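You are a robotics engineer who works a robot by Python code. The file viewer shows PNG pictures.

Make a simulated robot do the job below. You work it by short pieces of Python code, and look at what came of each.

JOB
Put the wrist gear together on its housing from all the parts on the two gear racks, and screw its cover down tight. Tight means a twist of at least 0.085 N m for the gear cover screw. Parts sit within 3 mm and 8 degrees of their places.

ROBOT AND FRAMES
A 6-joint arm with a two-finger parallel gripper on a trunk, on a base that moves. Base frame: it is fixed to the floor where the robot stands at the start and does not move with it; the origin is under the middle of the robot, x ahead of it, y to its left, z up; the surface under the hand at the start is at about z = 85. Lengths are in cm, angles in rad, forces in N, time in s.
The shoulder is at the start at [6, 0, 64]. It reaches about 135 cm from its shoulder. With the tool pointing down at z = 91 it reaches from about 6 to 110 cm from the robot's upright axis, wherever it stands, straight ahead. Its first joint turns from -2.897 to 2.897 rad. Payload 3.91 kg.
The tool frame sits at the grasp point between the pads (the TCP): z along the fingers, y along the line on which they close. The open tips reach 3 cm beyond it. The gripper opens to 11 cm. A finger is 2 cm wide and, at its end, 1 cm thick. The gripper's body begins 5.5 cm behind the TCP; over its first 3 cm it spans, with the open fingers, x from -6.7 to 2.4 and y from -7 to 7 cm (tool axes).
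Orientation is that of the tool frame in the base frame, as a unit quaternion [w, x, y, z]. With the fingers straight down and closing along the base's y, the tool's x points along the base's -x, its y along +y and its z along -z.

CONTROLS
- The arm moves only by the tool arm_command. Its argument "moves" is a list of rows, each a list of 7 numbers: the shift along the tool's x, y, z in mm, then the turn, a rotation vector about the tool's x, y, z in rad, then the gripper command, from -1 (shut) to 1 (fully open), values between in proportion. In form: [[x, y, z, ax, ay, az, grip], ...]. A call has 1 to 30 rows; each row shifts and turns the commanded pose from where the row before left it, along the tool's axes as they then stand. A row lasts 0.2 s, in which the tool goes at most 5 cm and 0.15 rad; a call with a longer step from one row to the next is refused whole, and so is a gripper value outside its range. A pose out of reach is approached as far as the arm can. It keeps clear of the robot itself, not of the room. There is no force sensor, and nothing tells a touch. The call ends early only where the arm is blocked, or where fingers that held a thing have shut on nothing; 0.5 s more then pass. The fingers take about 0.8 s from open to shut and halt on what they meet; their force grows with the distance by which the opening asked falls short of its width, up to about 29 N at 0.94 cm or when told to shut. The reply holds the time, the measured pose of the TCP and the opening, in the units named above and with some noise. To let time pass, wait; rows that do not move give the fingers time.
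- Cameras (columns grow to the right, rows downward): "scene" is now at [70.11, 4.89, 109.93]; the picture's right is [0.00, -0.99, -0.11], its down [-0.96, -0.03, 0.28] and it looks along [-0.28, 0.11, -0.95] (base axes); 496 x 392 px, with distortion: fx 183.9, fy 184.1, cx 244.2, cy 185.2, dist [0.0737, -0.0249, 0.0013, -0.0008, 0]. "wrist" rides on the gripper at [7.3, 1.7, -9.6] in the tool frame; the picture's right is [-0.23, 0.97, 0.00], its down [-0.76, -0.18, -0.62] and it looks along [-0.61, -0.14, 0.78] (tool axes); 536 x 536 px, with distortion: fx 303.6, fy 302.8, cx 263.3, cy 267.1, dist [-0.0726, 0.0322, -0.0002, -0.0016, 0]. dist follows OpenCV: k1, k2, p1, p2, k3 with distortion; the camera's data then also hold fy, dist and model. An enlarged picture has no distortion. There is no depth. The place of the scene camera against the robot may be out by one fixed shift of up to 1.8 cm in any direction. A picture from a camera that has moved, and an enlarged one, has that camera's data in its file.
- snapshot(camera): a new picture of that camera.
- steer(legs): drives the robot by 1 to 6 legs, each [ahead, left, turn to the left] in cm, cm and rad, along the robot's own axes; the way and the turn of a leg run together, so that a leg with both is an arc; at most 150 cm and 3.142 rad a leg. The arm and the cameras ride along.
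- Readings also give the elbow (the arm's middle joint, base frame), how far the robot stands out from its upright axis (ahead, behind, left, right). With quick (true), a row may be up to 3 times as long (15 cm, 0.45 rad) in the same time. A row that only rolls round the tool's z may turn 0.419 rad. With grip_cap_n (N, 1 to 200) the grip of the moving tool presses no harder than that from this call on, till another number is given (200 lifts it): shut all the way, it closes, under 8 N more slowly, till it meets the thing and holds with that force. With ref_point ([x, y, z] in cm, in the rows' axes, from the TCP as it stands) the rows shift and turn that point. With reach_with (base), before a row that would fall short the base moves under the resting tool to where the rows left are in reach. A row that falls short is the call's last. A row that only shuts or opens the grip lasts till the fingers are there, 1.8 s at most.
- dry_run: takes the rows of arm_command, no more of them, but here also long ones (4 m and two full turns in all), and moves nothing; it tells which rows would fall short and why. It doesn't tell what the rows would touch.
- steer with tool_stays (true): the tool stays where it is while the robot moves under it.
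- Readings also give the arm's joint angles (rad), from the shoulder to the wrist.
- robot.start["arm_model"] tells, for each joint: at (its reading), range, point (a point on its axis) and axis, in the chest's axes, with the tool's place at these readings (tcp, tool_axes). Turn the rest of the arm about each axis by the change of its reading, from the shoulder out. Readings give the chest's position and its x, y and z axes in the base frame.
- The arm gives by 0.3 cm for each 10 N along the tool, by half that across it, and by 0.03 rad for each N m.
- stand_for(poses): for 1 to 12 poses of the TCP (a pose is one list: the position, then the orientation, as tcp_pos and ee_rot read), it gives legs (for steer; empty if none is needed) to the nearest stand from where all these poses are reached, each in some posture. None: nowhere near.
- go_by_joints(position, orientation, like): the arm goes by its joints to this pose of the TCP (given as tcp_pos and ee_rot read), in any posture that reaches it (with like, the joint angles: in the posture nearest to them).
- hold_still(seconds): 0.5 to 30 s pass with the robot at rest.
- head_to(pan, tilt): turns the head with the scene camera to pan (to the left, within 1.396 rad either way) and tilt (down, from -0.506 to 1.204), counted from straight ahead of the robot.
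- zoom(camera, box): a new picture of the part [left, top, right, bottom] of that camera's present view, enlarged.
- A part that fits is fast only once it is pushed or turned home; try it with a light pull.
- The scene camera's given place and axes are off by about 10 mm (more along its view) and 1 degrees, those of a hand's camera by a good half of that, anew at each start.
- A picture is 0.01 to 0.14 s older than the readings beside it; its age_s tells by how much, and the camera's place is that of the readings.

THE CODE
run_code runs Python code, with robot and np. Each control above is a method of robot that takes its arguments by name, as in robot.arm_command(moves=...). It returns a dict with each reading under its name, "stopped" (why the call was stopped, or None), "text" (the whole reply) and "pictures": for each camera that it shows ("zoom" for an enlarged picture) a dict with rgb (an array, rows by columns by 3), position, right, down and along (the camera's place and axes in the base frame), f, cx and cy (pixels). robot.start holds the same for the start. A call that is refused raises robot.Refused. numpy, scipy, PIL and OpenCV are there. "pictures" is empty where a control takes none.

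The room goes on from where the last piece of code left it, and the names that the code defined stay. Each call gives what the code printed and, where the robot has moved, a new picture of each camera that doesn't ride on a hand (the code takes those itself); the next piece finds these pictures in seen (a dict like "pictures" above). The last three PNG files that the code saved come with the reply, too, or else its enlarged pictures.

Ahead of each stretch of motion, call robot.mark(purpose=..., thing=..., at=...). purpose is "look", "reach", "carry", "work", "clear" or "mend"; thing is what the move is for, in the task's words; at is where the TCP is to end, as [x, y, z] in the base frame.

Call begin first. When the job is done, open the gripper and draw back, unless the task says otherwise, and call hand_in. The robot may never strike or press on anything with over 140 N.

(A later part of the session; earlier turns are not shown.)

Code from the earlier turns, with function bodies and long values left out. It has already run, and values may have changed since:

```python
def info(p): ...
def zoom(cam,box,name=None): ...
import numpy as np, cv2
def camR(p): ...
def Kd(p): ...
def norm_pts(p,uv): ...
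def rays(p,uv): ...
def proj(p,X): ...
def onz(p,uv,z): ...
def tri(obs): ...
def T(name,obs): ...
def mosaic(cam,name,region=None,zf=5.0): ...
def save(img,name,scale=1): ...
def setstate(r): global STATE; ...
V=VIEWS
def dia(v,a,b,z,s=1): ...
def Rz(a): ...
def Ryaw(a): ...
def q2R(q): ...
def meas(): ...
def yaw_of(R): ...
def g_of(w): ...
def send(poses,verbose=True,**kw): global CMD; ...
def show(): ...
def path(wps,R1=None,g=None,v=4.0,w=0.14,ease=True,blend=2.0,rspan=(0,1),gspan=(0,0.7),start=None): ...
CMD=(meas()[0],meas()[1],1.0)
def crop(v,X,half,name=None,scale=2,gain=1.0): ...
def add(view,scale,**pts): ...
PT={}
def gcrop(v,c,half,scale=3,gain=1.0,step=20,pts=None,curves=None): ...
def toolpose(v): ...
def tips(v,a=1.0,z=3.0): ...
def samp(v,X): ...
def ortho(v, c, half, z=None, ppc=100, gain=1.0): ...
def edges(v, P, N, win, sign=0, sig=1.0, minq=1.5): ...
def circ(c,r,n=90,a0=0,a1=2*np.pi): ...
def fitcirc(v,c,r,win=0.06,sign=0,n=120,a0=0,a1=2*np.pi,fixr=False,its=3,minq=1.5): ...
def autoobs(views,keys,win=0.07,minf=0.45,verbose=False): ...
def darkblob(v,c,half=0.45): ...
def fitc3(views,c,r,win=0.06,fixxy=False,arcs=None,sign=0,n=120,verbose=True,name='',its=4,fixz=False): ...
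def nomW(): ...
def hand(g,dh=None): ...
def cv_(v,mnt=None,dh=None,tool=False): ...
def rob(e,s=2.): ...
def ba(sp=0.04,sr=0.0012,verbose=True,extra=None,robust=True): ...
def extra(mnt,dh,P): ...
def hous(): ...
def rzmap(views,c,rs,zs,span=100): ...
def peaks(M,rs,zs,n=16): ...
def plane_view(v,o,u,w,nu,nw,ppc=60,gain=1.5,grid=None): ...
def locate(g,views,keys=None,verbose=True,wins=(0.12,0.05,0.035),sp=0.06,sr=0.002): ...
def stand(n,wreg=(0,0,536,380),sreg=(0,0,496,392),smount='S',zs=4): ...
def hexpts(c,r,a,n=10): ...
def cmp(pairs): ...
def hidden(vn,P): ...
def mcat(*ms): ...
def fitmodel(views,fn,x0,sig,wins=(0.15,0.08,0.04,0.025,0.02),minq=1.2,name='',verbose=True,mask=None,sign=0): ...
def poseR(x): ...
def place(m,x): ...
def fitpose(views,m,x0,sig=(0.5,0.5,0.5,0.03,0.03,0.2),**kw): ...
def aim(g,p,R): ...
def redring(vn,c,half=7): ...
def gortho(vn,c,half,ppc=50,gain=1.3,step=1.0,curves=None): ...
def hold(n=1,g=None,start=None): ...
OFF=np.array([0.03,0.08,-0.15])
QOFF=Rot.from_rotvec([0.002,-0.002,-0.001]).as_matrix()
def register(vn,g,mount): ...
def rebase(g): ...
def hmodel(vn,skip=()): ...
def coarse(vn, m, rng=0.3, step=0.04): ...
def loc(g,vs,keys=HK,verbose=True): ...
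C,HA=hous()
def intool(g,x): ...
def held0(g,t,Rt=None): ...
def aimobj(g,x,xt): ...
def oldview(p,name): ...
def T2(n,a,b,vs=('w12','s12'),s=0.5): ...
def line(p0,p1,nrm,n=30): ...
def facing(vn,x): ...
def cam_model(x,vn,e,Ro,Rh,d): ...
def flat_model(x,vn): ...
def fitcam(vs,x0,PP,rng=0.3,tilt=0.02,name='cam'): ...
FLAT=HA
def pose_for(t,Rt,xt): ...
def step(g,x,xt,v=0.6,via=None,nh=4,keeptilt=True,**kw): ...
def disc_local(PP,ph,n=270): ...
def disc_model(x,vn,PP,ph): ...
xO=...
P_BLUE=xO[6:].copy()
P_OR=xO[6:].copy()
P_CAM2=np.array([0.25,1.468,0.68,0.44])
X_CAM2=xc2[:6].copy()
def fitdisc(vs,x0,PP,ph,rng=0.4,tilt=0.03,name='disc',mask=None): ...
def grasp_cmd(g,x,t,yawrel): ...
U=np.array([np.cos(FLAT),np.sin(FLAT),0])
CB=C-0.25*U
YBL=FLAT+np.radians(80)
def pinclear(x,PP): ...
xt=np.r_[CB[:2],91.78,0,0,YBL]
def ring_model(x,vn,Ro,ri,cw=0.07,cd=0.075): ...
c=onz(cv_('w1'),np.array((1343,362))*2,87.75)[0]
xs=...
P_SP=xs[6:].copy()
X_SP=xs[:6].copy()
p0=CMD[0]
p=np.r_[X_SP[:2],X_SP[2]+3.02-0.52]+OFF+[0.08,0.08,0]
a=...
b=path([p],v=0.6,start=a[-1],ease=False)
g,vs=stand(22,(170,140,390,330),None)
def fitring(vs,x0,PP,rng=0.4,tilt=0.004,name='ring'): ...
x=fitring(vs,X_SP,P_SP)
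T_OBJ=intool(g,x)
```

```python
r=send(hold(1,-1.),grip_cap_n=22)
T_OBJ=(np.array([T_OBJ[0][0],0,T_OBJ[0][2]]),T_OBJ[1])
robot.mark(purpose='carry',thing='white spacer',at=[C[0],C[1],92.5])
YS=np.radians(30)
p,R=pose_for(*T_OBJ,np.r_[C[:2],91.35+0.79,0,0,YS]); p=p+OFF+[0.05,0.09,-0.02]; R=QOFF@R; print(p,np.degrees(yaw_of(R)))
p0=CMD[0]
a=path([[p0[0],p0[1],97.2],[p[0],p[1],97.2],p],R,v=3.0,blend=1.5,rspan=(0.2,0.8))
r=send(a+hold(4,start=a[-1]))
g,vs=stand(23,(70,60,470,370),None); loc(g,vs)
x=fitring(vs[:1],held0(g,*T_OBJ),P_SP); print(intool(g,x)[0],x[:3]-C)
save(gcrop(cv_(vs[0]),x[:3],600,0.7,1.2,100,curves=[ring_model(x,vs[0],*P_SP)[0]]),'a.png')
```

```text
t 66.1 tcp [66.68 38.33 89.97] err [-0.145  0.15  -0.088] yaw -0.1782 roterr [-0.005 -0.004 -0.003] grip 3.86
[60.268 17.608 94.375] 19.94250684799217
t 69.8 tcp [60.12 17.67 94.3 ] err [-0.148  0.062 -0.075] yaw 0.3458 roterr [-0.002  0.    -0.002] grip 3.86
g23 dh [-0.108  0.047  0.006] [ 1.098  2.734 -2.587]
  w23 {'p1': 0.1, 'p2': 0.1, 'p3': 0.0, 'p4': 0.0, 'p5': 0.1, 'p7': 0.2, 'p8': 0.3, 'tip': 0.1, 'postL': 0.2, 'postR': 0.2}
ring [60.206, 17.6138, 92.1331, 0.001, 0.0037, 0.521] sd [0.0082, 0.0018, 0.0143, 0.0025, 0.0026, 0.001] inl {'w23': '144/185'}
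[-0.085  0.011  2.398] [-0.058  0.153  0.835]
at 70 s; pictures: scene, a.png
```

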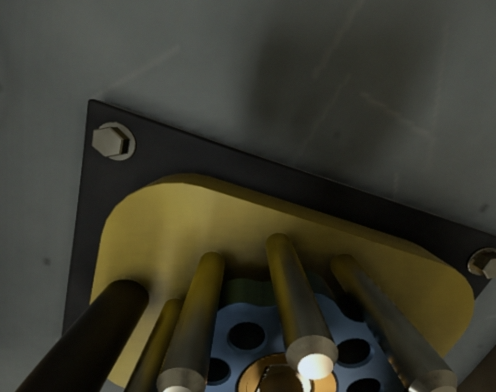

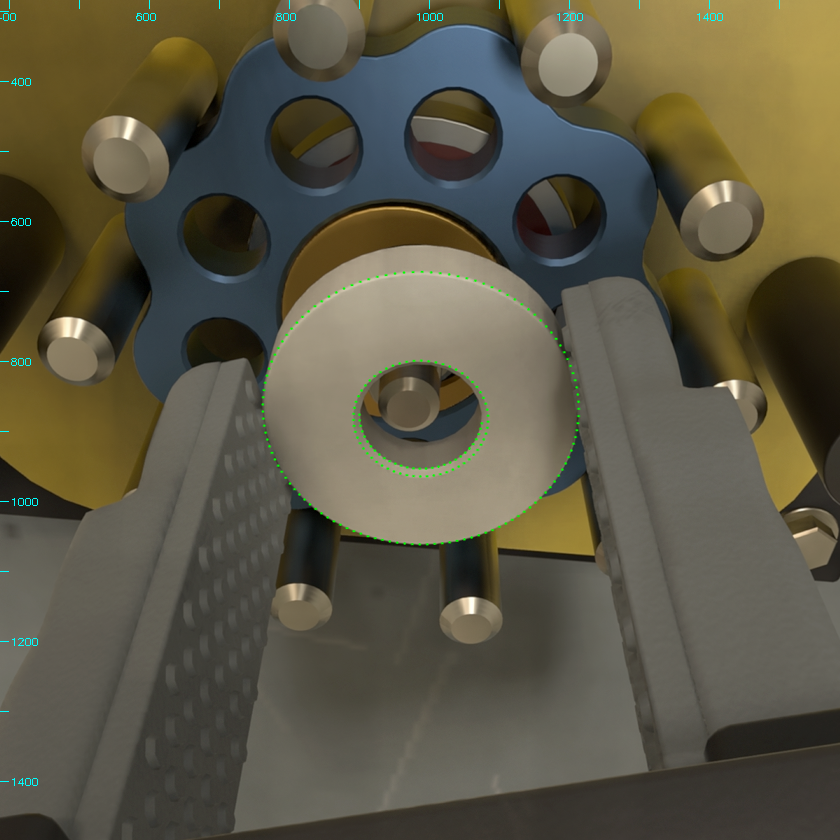

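```python
r=step(g,x,np.r_[C[:2],90.2+0.79,0,0,x[5]],via=0.95,v=0.5)
g,vs=stand(24,(80,90,470,370),None); loc(g,vs)
x=fitring(vs[:1],held0(g,*T_OBJ),P_SP); print(intool(g,x)[0],x[:3]-C)
if np.linalg.norm(x[:2]-C[:2])<0.1:
    r=step(g,x,np.r_[C[:2],89.3+0.79-0.1,0,0,x[5]],via=0.95,v=0.35,nh=3)
    g,vs=stand(25,(80,90,470,370),None); loc(g,vs)
    x=fitring(vs[:1],held0(g,*T_OBJ),P_SP,tilt=0.02); print(intool(g,x)[0],x[:3]-C)
save(gcrop(cv_(vs[0]),x[:3],500,0.8,1.2,100),'a.png')
```

```text
t 71.5 tcp [60.22 17.34 93.19] err [-0.106 -0.115 -0.042] yaw 0.3458 roterr [-0.002  0.    -0.002] grip 3.86
g24 dh [-0.034 -0.014 -0.023] [ 0.83   2.634 -2.443]
  w24 {'p0': 1.8, 'p1': 0.2, 'p2': 0.3, 'p3': 0.1, 'p4': 0.1, 'p5': 0.1, 'p7': 0.2, 'p8': 0.1, 'tip': 0.1, 'postL': 0.5, 'postR': 0.2}
ring [60.3371, 17.3995, 90.9632, 0.0008, 0.0047, 0.5212] sd [0.008, 0.0019, 0.0139, 0.0024, 0.0026, 0.001] inl {'w24': '140/185'}
[-0.084  0.012  2.396] [ 0.073 -0.061 -0.335]
t 73.0 tcp [60.17 17.39 92.29] err [-0.082 -0.126  0.031] yaw 0.3458 roterr [-0.002 -0.002 -0.002] grip 3.86
g25 dh [-0.062 -0.066  0.107] [ 1.142  1.721 -2.2  ]
  w25 {'p0': 0.6, 'p1': 0.3, 'p2': 0.2, 'p3': 0.2, 'p4': 0.1, 'p5': 0.1, 'p7': 0.3, 'p8': 0.1, 'tip': 1.7, 'postL': 0.4, 'postR': 0.1}
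ring [60.2414, 17.4099, 90.1182, 0.0035, 0.0026, 0.5214] sd [0.0103, 0.0021, 0.0182, 0.0031, 0.0036, 0.001] inl {'w25': '139/185'}
[-0.088  0.011  2.398] [-0.022 -0.051 -1.18 ]
at 73 s; pictures: scene, a.png
```

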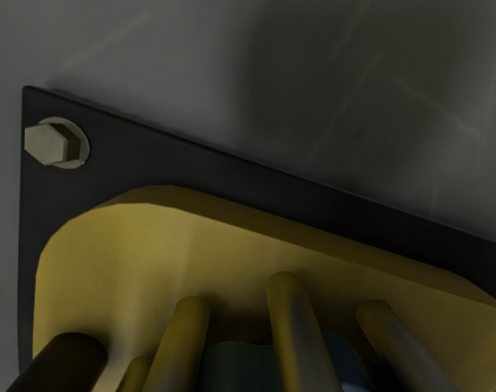

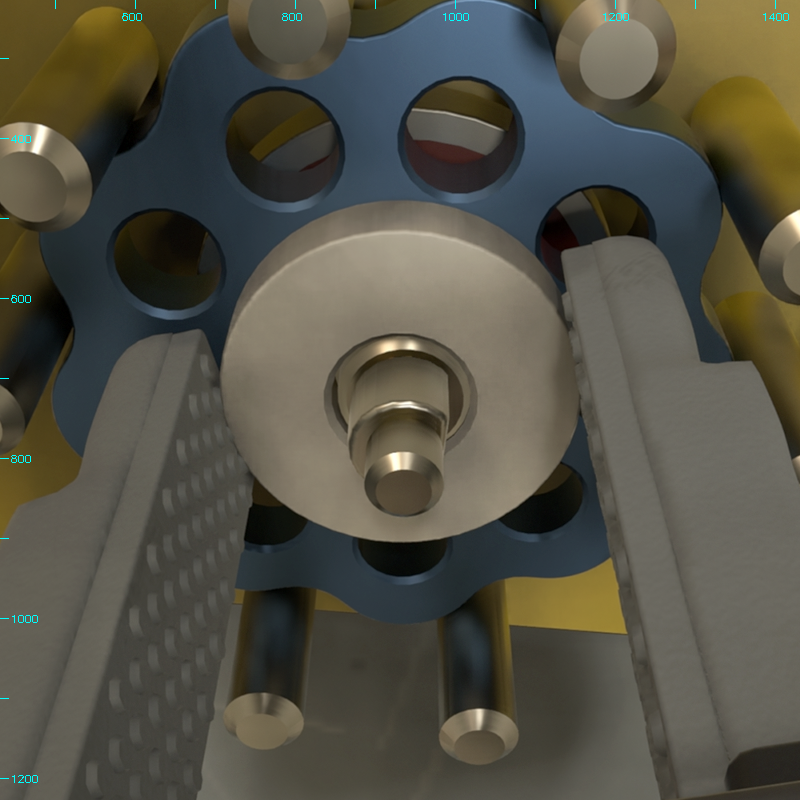

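```python
robot.mark(purpose='clear',thing='white spacer',at=[C[0],C[1],96])
p0,R_,_=CMD
r=send([(p0+[0,0.03,0.12],R_,g_of(4.4))]*3,verbose=False)
X_CAM2[:3]=[67.2,46.95,87.98]; oc=X_CAM2[:3]+poseR(X_CAM2)@[0.25,0,0]
robot.mark(purpose='reach',thing='upper cam (small D hole)',at=[oc[0],oc[1],90.3])
p=oc+[0,0,3.02-0.62]+OFF
a=path([[p0[0],p0[1],97.0],[p[0],p[1],96.5],p+[0,0,1.2]],QOFF@Ryaw(np.radians(95)),v=3.0,blend=1.8,rspan=(0.15,0.85)); b=path([p],v=0.6,start=a[-1],ease=False)
r=send(a+b+hold(3,start=b[-1]))
g,vs=stand(26,(170,140,390,330),None)
x=fitcam(vs,X_CAM2,P_CAM2,rng=0.45,tilt=0.003); T_OBJ=intool(g,x); print(T_OBJ[0],T_OBJ[0]+T_OBJ[1]@[0.25,0,0],np.degrees(x[5]))
save(gcrop(cv_(vs[0]),x[:3],350,1.2,1.4,100,curves=[cam_model(x,vs[0],*P_CAM2)[0]]),'a.png')
```

```text
t 78.4 tcp [66.99 46.71 90.26] err [-0.1   -0.113  0.03 ] yaw 1.6599 roterr [-0.002  0.002  0.003] grip 4.37
cam [67.1524, 46.8921, 87.9412, 0.0022, -0.0011, 4.125] sd [0.0028, 0.0097, 0.016, 0.0027, 0.0025, 0.0093] inl {'w26': '166/210'}
[-0.141 -0.105  2.439] [0.054 0.051 2.439] 236.3424352165349
at 78 s; pictures: scene, a.png
```

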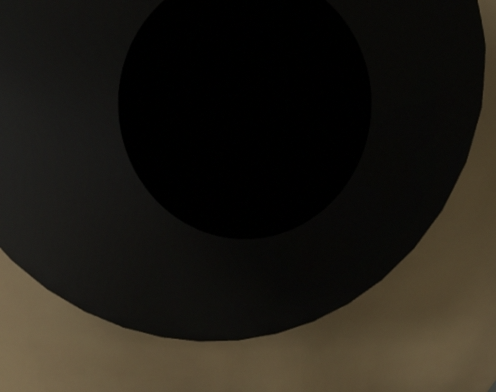

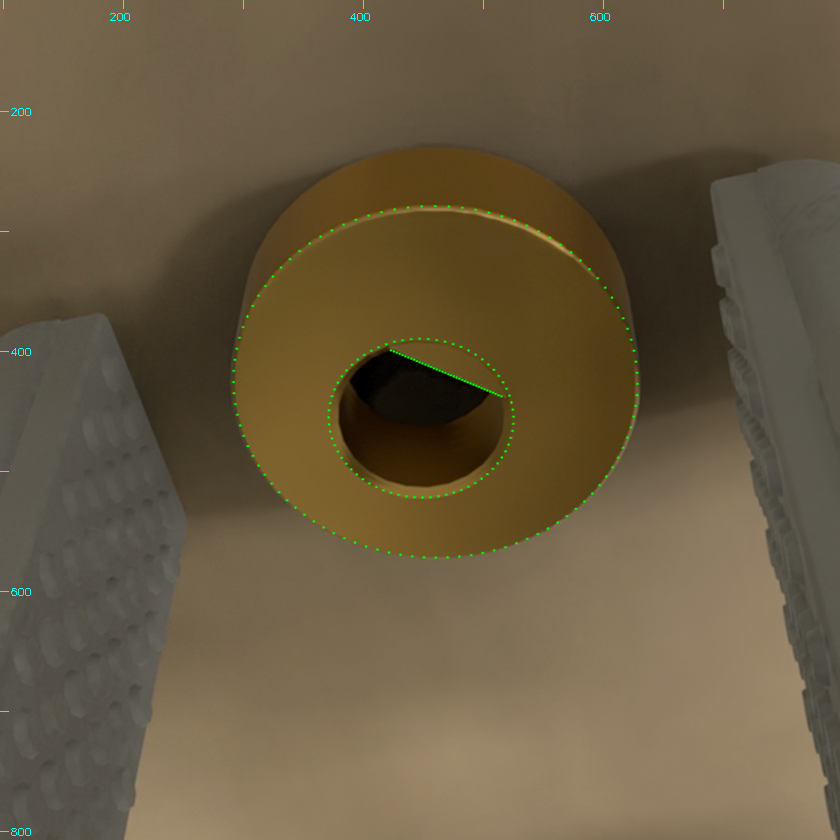

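```python
r=send(hold(1,-1.),grip_cap_n=25)
T_OBJ=(T_OBJ[0]-[0,0.051,0],T_OBJ[1])
robot.mark(purpose='carry',thing='upper cam (small D hole)',at=[C[0],C[1],93.5])
p,R=pose_for(*T_OBJ,np.r_[C[:2],92.08+0.99,0,0,FLAT]); p=p+OFF+[0.05,0.1,-0.02]; R=QOFF@R; print(p,np.degrees(yaw_of(R)))
p0=CMD[0]
a=path([[p0[0],p0[1],97.3],[p[0],p[1],97.3],p],R,v=3.0,blend=1.5,rspan=(0.12,0.92))
r=send(a+hold(4,start=a[-1]))
g,vs=stand(27,(70,60,470,370),(0,100,496,392)); loc(g,vs)
x=fitcam(vs[:1],held0(g,*T_OBJ),P_CAM2,tilt=0.003); print(intool(g,x)[0],x[:3]-C,np.degrees(x[5]-FLAT))
def dshape(z,r,d,a):
    h=np.arccos(d/r); P=circ([0,0,0],r,40,h,2*np.pi-h)[0]; P=np.r_[P,line([d,-r*np.sin(h),0],[d,r*np.sin(h),0],[1,0,0],12)[0]]
    return P@Rz(a).T+[C[0],C[1],z]
save(np.hstack([gcrop(cv_(vs[0]),x[:3],350,1.2,1.3,100,curves=[cam_model(x,vs[0],*P_CAM2)[0]]),gcrop(cv_('w21'),[C[0],C[1],90],140,3,1.3,100,curves=[dshape(91.06,0.58,0.41,FLAT),dshape(89.27,1.08,0.765,FLAT)])]),'a.png')
```

```text
t 79.5 tcp [66.94 46.86 90.23] err [-0.15   0.037  0.   ] yaw 1.6586 roterr [-0.002 -0.004  0.001] grip 2.94
[60.375 17.842 95.339] -50.606638377494995
t 86.7 tcp [60.4  17.94 95.23] err [ 0.025  0.098 -0.109] yaw -0.8736 roterr [-0.002  0.003  0.01 ] grip 2.94
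g27 dh [ 0.007  0.029 -0.093] [3.725 1.586 7.979]
  w27 {'p0': 0.6, 'p1': 0.3, 'p2': 0.3, 'p3': 0.3, 'p4': 0.4, 'p6': 0.5, 'p8': 0.4, 'p9': 0.5, 'postL': 1.0}
  s27 {'p4': 1.6, 'p5': 1.5, 'p6': 0.8, 'p7': 0.5, 'p8': 0.4}
cam [60.3295, 17.611, 92.9716, 0.0039, 0.0004, 1.555] sd [0.006, 0.0105, 0.0194, 0.0027, 0.0027, 0.0101] inl {'w27': '129/188'}
[-0.138 -0.14   2.424] [0.066 0.15  1.674] -1.7006711316432503
at 87 s; pictures: scene, a.png
```

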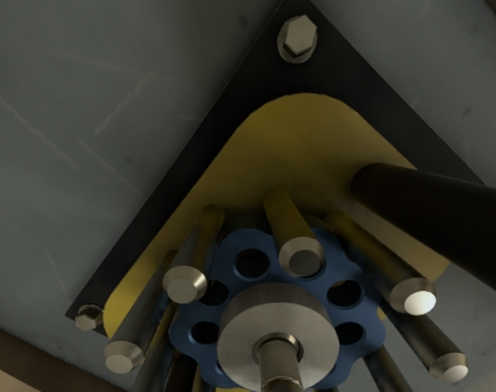

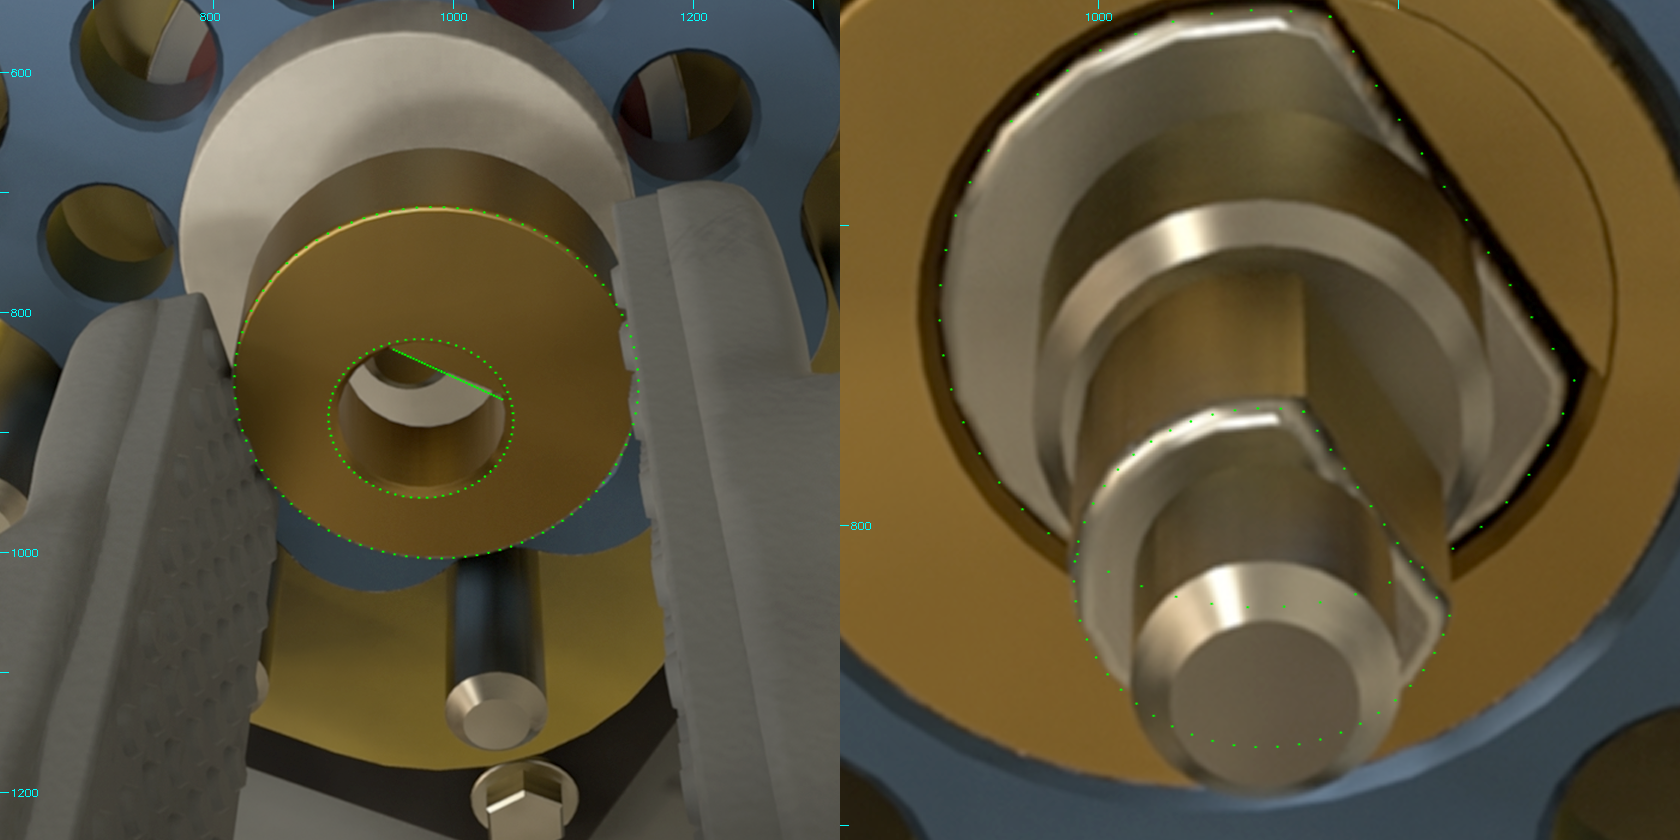

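```python
x[5]=FLAT-np.radians(0.4)
r=step(g,x,np.r_[C[0]+0.01,C[1]+0.05,91.2+0.99,0,0,FLAT],via=0.75,v=0.35)
g,vs=stand(28,(80,80,470,370),None); loc(g,vs)
x=fitcam(vs[:1],held0(g,*T_OBJ),P_CAM2,tilt=0.004,rng=0.06); print(intool(g,x)[0],x[:3]-C,np.degrees(x[5]-FLAT))
save(gcrop(cv_(vs[0]),x[:3],300,1.3,1.3,100,curves=[cam_model(x,vs[0],*P_CAM2)[0]]),'a.png')
```

```text
t 88.4 tcp [60.26 17.67 94.55] err [-0.058 -0.072 -0.008] yaw -0.8736 roterr [-0.002  0.003  0.003] grip 2.94
g28 dh [ 0.023 -0.039 -0.037] [4.107 2.128 0.383]
  w28 {'p0': 0.2, 'p1': 0.2, 'p2': 0.3, 'p3': 0.4, 'p4': 0.9, 'p6': 0.3, 'p8': 0.3, 'p9': 0.2, 'tip': 2.6, 'postL': 0.3}
cam [60.293, 17.4433, 92.2401, 0.0038, 0.0018, 1.5538] sd [0.0063, 0.0116, 0.0209, 0.0035, 0.0033, 0.0105] inl {'w28': '142/189'}
[-0.142 -0.135  2.429] [ 0.029 -0.017  0.942] -1.7650883663212724
at 88 s; pictures: scene, a.png
```

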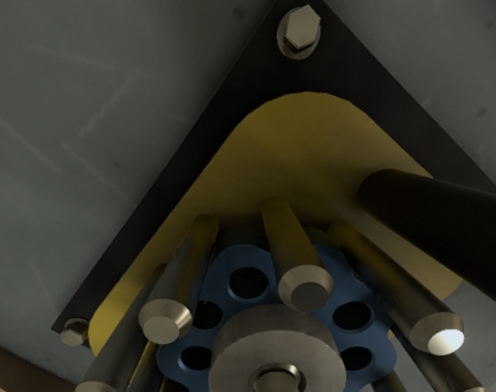

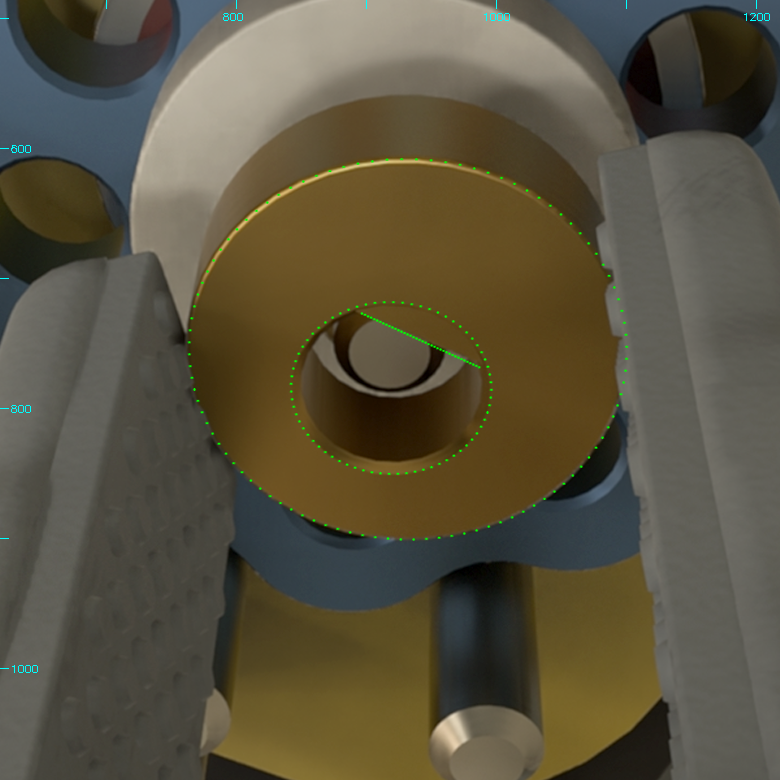

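```python
x[5]=FLAT-np.radians(1.5)
r=step(g,x,np.r_[C[0]+0.005,C[1]+0.005,90.1+0.99-0.13,0,0,FLAT],via=1.2,v=0.3,nh=3)
g,vs=stand(29,(80,80,470,370),None); loc(g,vs)
x=fitcam(vs[:1],held0(g,*T_OBJ),P_CAM2,tilt=0.01,rng=0.06); print(intool(g,x)[0],x[:3]-C,np.degrees(x[5]-FLAT))
save(gcrop(cv_(vs[0]),x[:3],300,1.3,1.3,100),'a.png')
```

```text
t 90.3 tcp [60.27 17.71 93.41] err [-0.019 -0.054  0.133] yaw -0.8468 roterr [0.001 0.004 0.003] grip 2.94
g29 dh [-0.021  0.     0.132] [3.7   1.388 0.967]
  w29 {'p0': 0.0, 'p1': 0.2, 'p2': 0.1, 'p3': 0.1, 'p6': 0.1, 'p8': 0.1, 'p9': 0.1, 'tip': 0.1, 'postL': 0.2}
cam [60.2417, 17.4862, 91.1105, 0.0012, -0.0007, 1.6738] sd [0.0063, 0.0142, 0.0256, 0.0047, 0.0047, 0.0089] inl {'w29': '141/188'}
[-0.166 -0.135  2.448] [-0.022  0.026 -0.187] 5.111366481137463
at 90 s; pictures: scene, a.png
```

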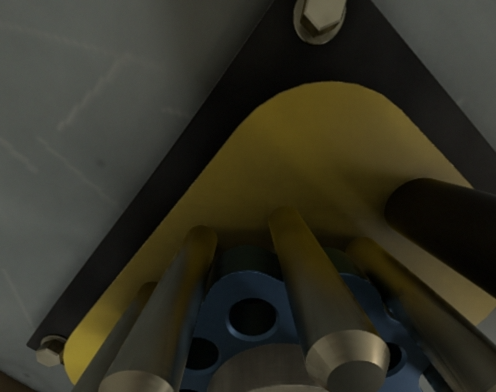

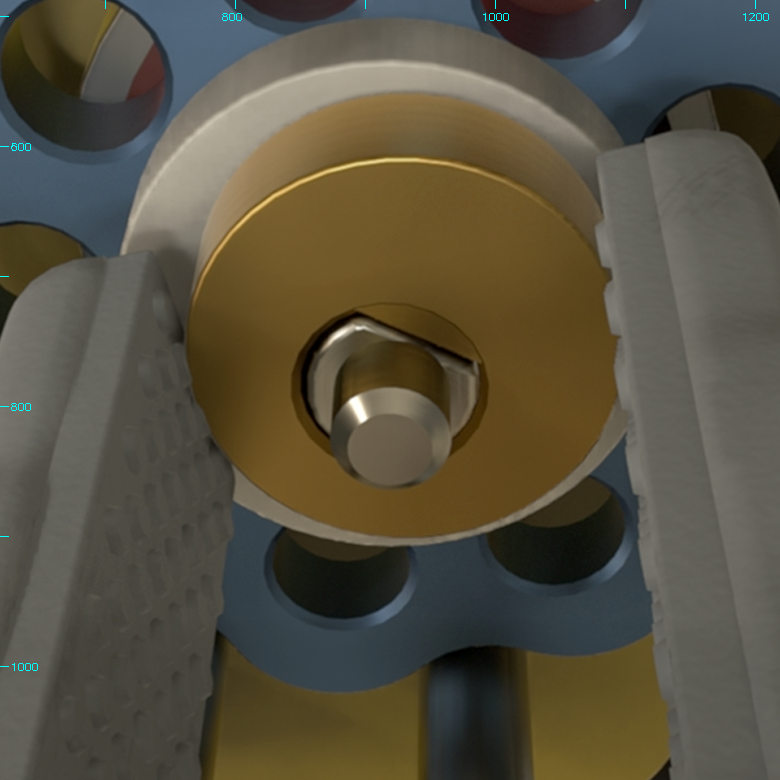

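```python
ims=[]
for vn,zz in [('w29',91.10)]:
    ims.append(gortho(vn,[C[0],C[1],zz],1.0,400,1.5,0.25))
x28=held0('g28',*T_OBJ); ims.append(gortho('w28',x28[:3],1.0,400,1.5,0.25))
save(np.hstack(ims),'a.png')
for vn,gg in [('w26','g26'),('w27','g27'),('w28','g28'),('w29','g29')]:
    m=mcat(circ([0.25,0,0],1.468,100),circ([0,0,0],0.68,100)); y=fitpose([vn],m,held0(gg,*T_OBJ),sig=(.5,.5,.01,.001,.001,.3),wins=(0.05,0.03,0.02),verbose=False); print(vn,np.degrees(y[5]-yaw_of(hand(gg)[1])),np.degrees(y[5]-FLAT))
```

```text
w26 -216.27800436802343 -212.07093648132354
w27 142.7595379103784 1.874179117188996
w28 141.73582413860868 0.8152001684789708
w29 143.8979319416602 4.510874659592051
at 90 s; pictures: a.png
```

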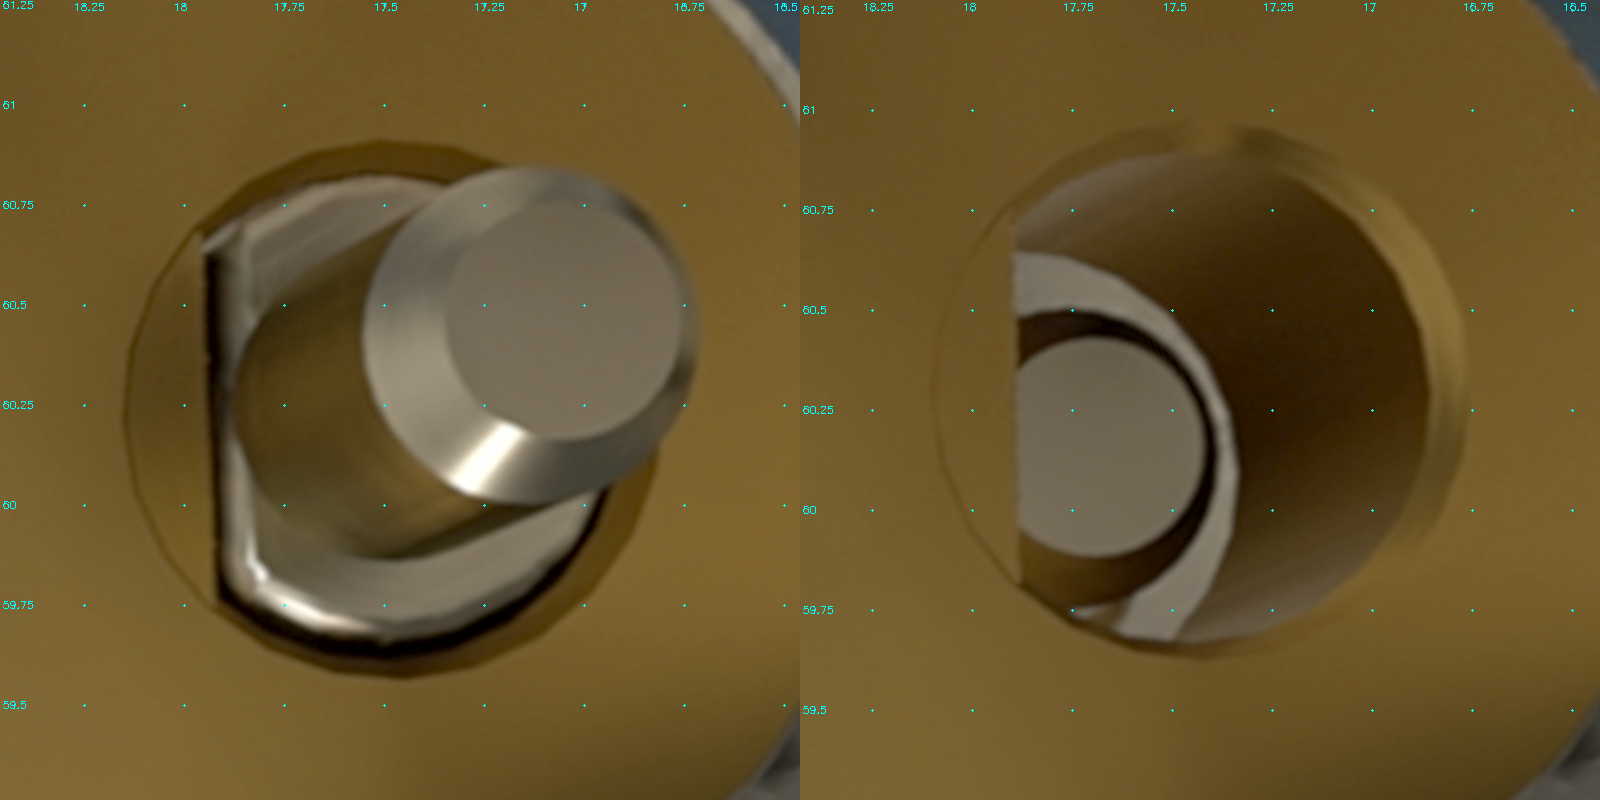

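```python
X_CAM2_IN=x.copy()
robot.mark(purpose='clear',thing='upper cam (small D hole)',at=[C[0],C[1],96])
p0,R_,_=CMD
r=send([(p0+[0,0.0,0.12],R_,g_of(3.5))]*3,verbose=False)
X_OR=np.r_[56.85,39.52,89.02,0,0,xO[5]+np.radians(160)]
robot.mark(purpose='reach',thing='orange disc',at=[X_OR[0],X_OR[1],91.6])
R=Ryaw(X_OR[5]-np.radians(190)); p=X_OR[:3]-R@[0,0.087,2.64]+OFF
a=path([[p0[0],p0[1],96.8],[p[0],p[1],96.5],p+[0,0,1.2]],QOFF@R,g_of(9.3),v=3.0,blend=1.8,rspan=(0.15,0.85),gspan=(0.2,0.65)); b=path([p],v=0.6,start=a[-1],ease=False)
r=send(a+b+hold(3,start=b[-1]))
g,vs=stand(30,(130,115,420,345),None)
x=fitdisc(vs,X_OR,P_OR,np.pi/9); T_OBJ=intool(g,x); print(T_OBJ[0],np.degrees(x[5]-yaw_of(hand(g)[1])),T_OBJ[1][:,2])
save(gcrop(cv_(vs[0]),x[:3],700,0.6,1.4,100),'a.png')
```

```text
t 94.7 tcp [56.75 39.55 91.44] err [-0.082  0.023 -0.07 ] yaw -0.5821 roterr [-0.    -0.007 -0.   ] grip 9.3
disc [56.788, 39.3815, 89.0435, -0.0034, 0.0054, 2.7383] sd [0.0014, 0.0016, 0.0035, 0.0008, 0.0009, 0.0004] inl {'w30': '624/756'}
[-0.024 -0.063  2.616] 190.18010111734355 [-0.003  0.006 -1.   ]
at 95 s; pictures: scene, a.png
```

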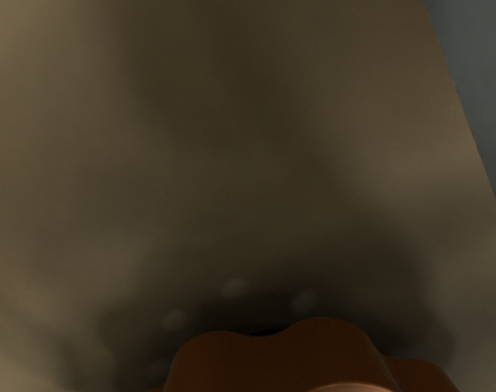

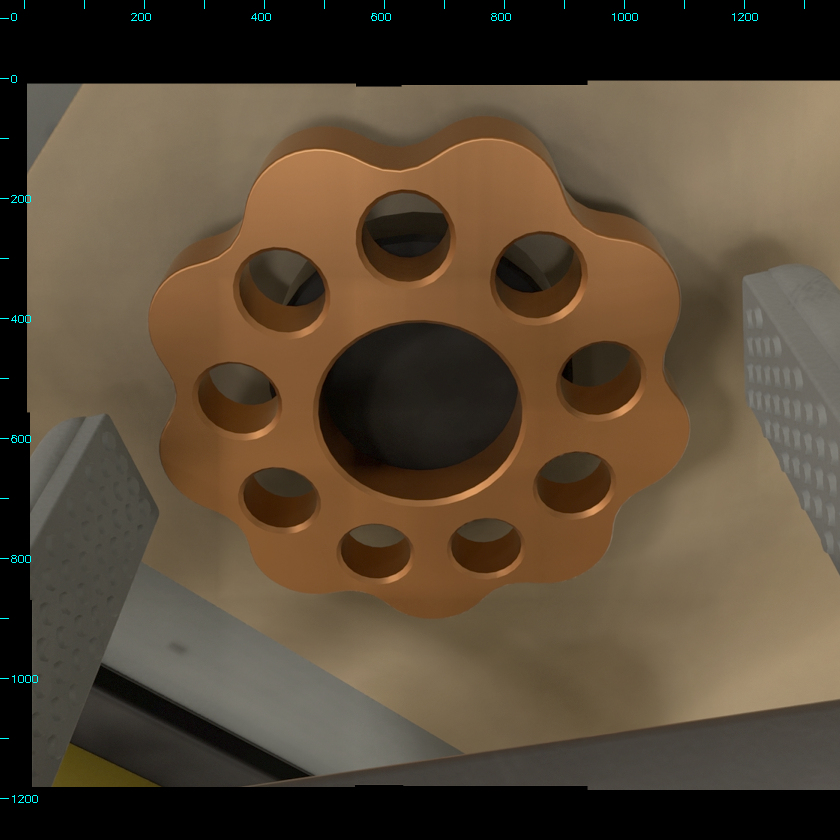

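```python
r=send(hold(1,-1.),grip_cap_n=25)
T_OBJ=(np.array([-0.01,0.093,T_OBJ[0][2]]),Ryaw(-np.radians(190)).T)
CO=C+0.25*U+[-0.01,0.01,0]; YOR=FLAT+np.radians(60)
robot.mark(purpose='carry',thing='orange disc',at=[CO[0],CO[1],94.4])
p,R=pose_for(*T_OBJ,np.r_[CO[:2],92.6,0,0,YOR]); p=p+OFF+[0.04,0.04,0]; R=QOFF@R; print(p,np.degrees(yaw_of(R)))
p0=CMD[0]
a=path([[p0[0],p0[1],97.5],[p[0],p[1],97.5],p],R,v=3.0,blend=1.5,rspan=(0.2,0.8))
r=send(a+hold(4,start=a[-1]))
g,vs=stand(31,(60,60,480,370),(0,100,496,392)); loc(g,vs)
x=fitdisc(vs[:1],held0(g,*T_OBJ),P_OR,np.pi/9); print(intool(g,x)[0],x[:3]-CO,np.degrees(x[5]-YOR))
y=fitmodel(vs[1:],lambda y,vn:circ(y,1.47,120,np.radians(-39-100),np.radians(-39+100)),np.r_[CO[:2],91.09],[.2,.2,.002],wins=(0.05,0.03,0.02),name='cam2 outer'); print(y-CO)
save(gcrop(cv_(vs[0]),x[:3],800,0.6,1.4,100),'a.png'); save(V[vs[1]]['rgb'],'b.png',0.5)
```

```text
t 95.7 tcp [56.74 39.46 91.46] err [-0.092 -0.067 -0.05 ] yaw -0.5821 roterr [-0.002 -0.004 -0.   ] grip 7.97
[60.254 17.775 95.066] -39.2643637044102
t 99.2 tcp [60.22 17.72 95.07] err [-0.034 -0.055  0.004] yaw -0.6852 roterr [ 0.004 -0.     0.   ] grip 7.96
g31 dh [-0.002 -0.016 -0.031] [ 8.045 -1.399  2.015]
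  w31 {'p0': 0.8, 'p1': 0.4, 'p2': 0.2, 'p3': 0.2, 'p9': 2.1, 'tip': 0.6, 'postL': 1.3, 'postR': 1.0}
  s31 {'p5': 1.7, 'p6': 1.1, 'p7': 0.4, 'p8': 0.9}
disc [60.2755, 17.7724, 92.5151, 0.0053, 0.004, 2.6367] sd [0.0013, 0.0017, 0.0037, 0.0008, 0.0009, 0.0004] inl {'w31': '641/742'}
[0.006 0.087 2.671] [0.025 0.052 1.217] 0.2761930994137254
cam2 outer [60.2397, 17.7618, 91.09] sd [0.1542, 0.0807, 0.002] inl {'s31': '3/120'}
[-0.01   0.041 -0.208]
at 99 s; pictures: scene, a.png, b.png
```

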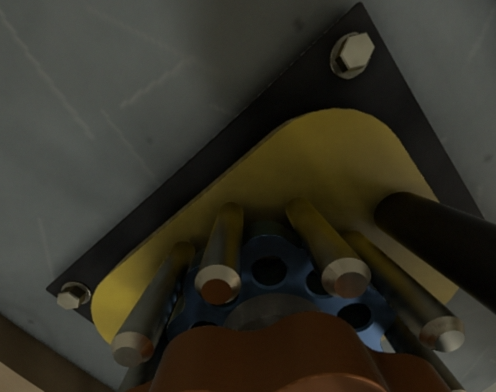

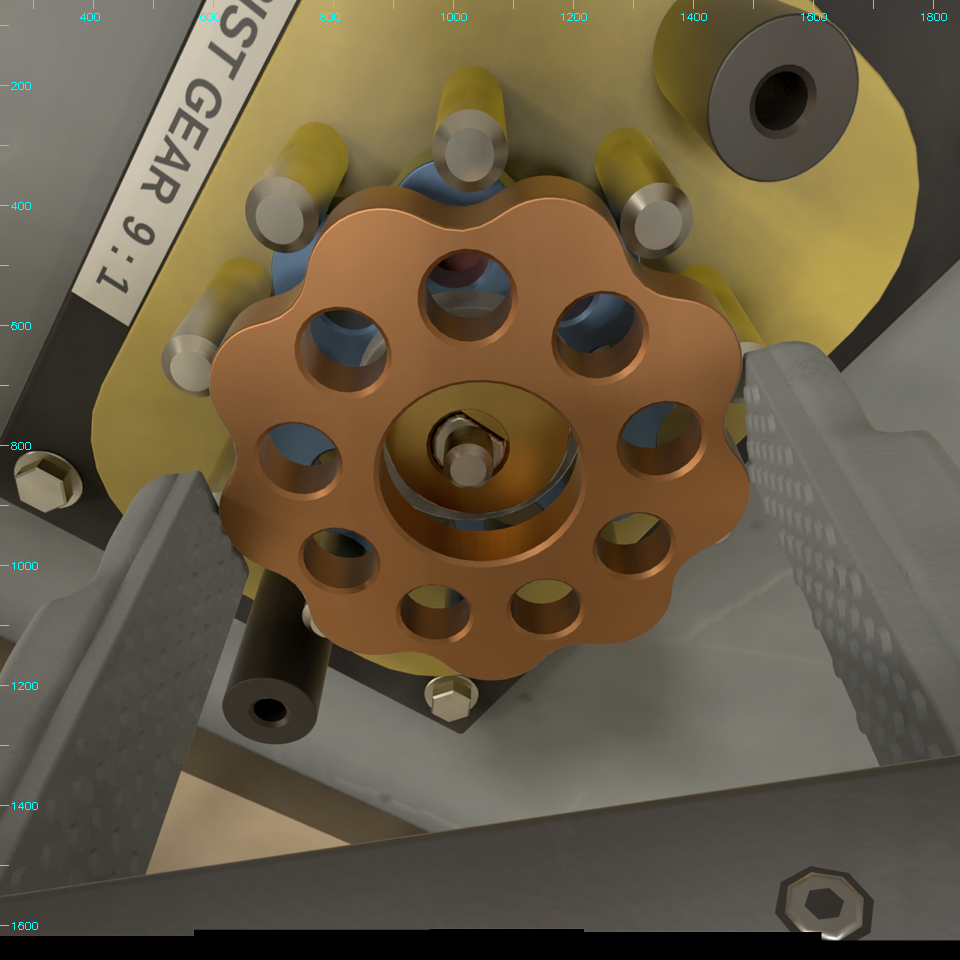

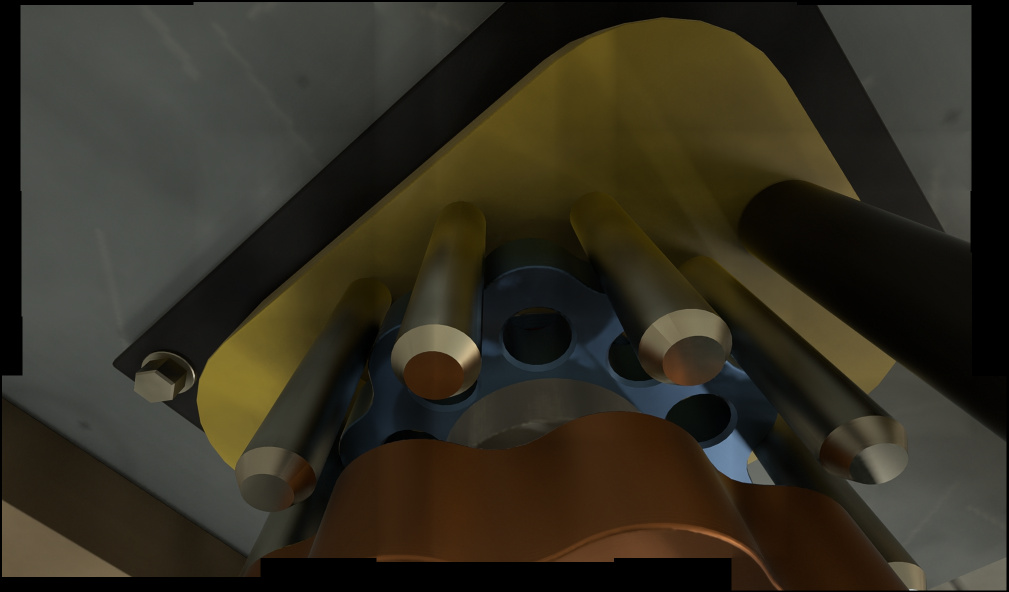

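```python
xt=np.r_[CO[:2],91.71,0,0,YOR-np.radians(0.2)]; print(pinclear(xt,P_OR))
r=step(g,x,xt+[0.005,0.015,0,0,0,0],via=0.7,v=0.25)
g,vs=stand(32,(60,70,480,370),None); loc(g,vs)
x=fitdisc(vs[:1],held0(g,*T_OBJ),P_OR,np.pi/9); print(intool(g,x)[0],x[:3]-CO,np.degrees(x[5]-YOR),pinclear(x,P_OR))
save(gcrop(cv_(vs[0]),x[:3],800,0.55,1.4,100),'a.png')
```

```text
[0.059 0.059 0.074 0.074 0.074 0.085 0.075 0.076 0.079 0.064]
t 101.1 tcp [60.23 17.62 94.18] err [-0.003 -0.118 -0.081] yaw -0.6916 roterr [0.004 0.002 0.002] grip 7.96
g32 dh [ 0.005 -0.067 -0.088] [ 5.842 -0.108  0.885]
  w32 {'p0': 0.2, 'p1': 0.4, 'p2': 0.1, 'p3': 0.1, 'p5': 0.2, 'p6': 0.3, 'p7': 0.2, 'p8': 0.3, 'p9': 1.2, 'tip': 0.2, 'postL': 0.2, 'postR': 0.3}
disc [60.2588, 17.6774, 91.6487, 0.0011, 0.0029, 2.6271] sd [0.0013, 0.0017, 0.0037, 0.0009, 0.0009, 0.0004] inl {'w32': '614/742'}
[0.006 0.087 2.675] [ 0.009 -0.043  0.351] -0.26978600822629056 [0.099 0.087 0.073 0.052 0.039 0.041 0.032 0.038 0.057 0.071]
at 101 s; pictures: scene, a.png
```

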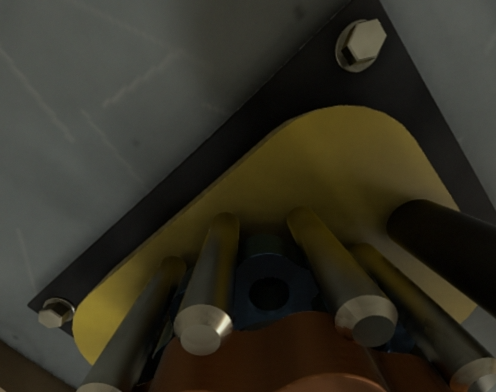

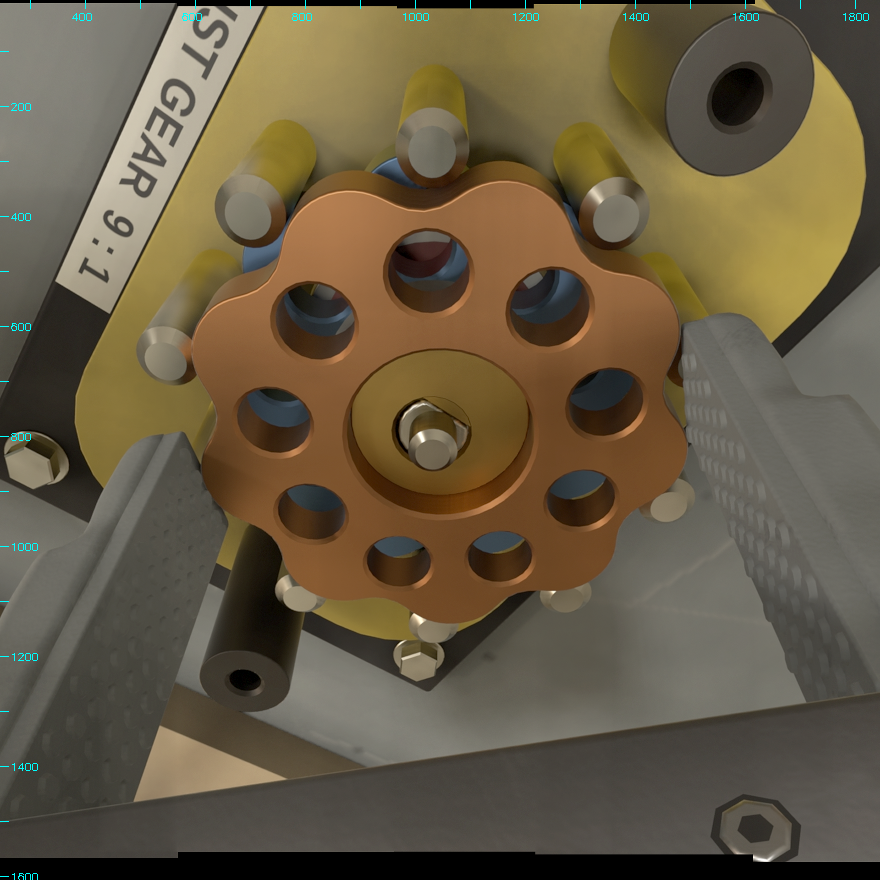

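```python
robot.mark(purpose='clear',thing='orange disc',at=[CO[0],CO[1],94.4])
r=send([(CMD[0]+[0,0.02,0.04],CMD[1],g_of(8.6))]*4)
g,vs=stand(33,(60,60,480,370),None); loc(g,vs)
x=fitdisc(vs[:1],np.r_[CO[:2],91.1,0,0,YOR],P_OR,np.pi/9); print(x[:3]-CO,np.degrees(x[5]-YOR),pinclear(x,P_OR)); X_OR_IN=x.copy()
save(gcrop(cv_(vs[0]),x[:3],700,0.6,1.4,100),'a.png')
Hm=np.array([PT['h%d'%i] for i in range(9)]); HC=Hm.mean(0); d=Hm-HC; print(HC,np.linalg.norm(d,axis=1).mean(),np.degrees(np.arctan2(d[:,1],d[:,0]))%40)
rs=np.arange(1.5,3.6,0.01); zs=np.arange(87,94,0.02); peaks(rzmap(['w0','sM','w1'],HC,rs,zs,80),rs,zs,8)
save(np.hstack([gcrop(cv_('w1'),HC-[0,0,3],280,1.5,1.5,100),gcrop(cv_('s2'),(1800,850),350,1.2,2,100)]),'b.png')
```

```text
t 102.3 tcp [60.19 17.65 94.17] err [-0.043 -0.108 -0.131] yaw -0.6916 roterr [0.003 0.004 0.002] grip 8.64
g33 dh [-0.041 -0.055 -0.138] [4.316 1.246 1.04 ]
  w33 {'p0': 0.0, 'p1': 0.2, 'p2': 0.1, 'p3': 0.2, 'p4': 0.3, 'p5': 0.1, 'p6': 0.2, 'p7': 0.1, 'p8': 0.2, 'p9': 0.1, 'tip': 0.1, 'postL': 0.2, 'postR': 0.2}
disc [60.265, 17.6881, 91.0984, 0.0001, 0.0006, 2.6276] sd [0.0013, 0.0016, 0.0037, 0.0009, 0.0009, 0.0004] inl {'w33': '624/756'}
[ 0.015 -0.032 -0.199] -0.24358839865169016 [0.088 0.088 0.081 0.063 0.051 0.052 0.039 0.041 0.055 0.062]
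[65.654 -4.562 93.386] 1.2926251921815544 [36.26  36.28  36.287 36.265 36.241 36.247 36.292 36.28  36.243]
r 1.510 z 93.460 s 0.034
r 1.840 z 93.400 s 0.081
r 1.980 z 93.220 s 0.151
r 1.990 z 90.320 s 0.063
r 2.910 z 88.480 s 0.031
r 3.020 z 88.760 s 0.033
r 3.260 z 90.260 s 0.238
r 3.280 z 89.540 s 0.123
at 102 s; pictures: scene, a.png, b.png
```

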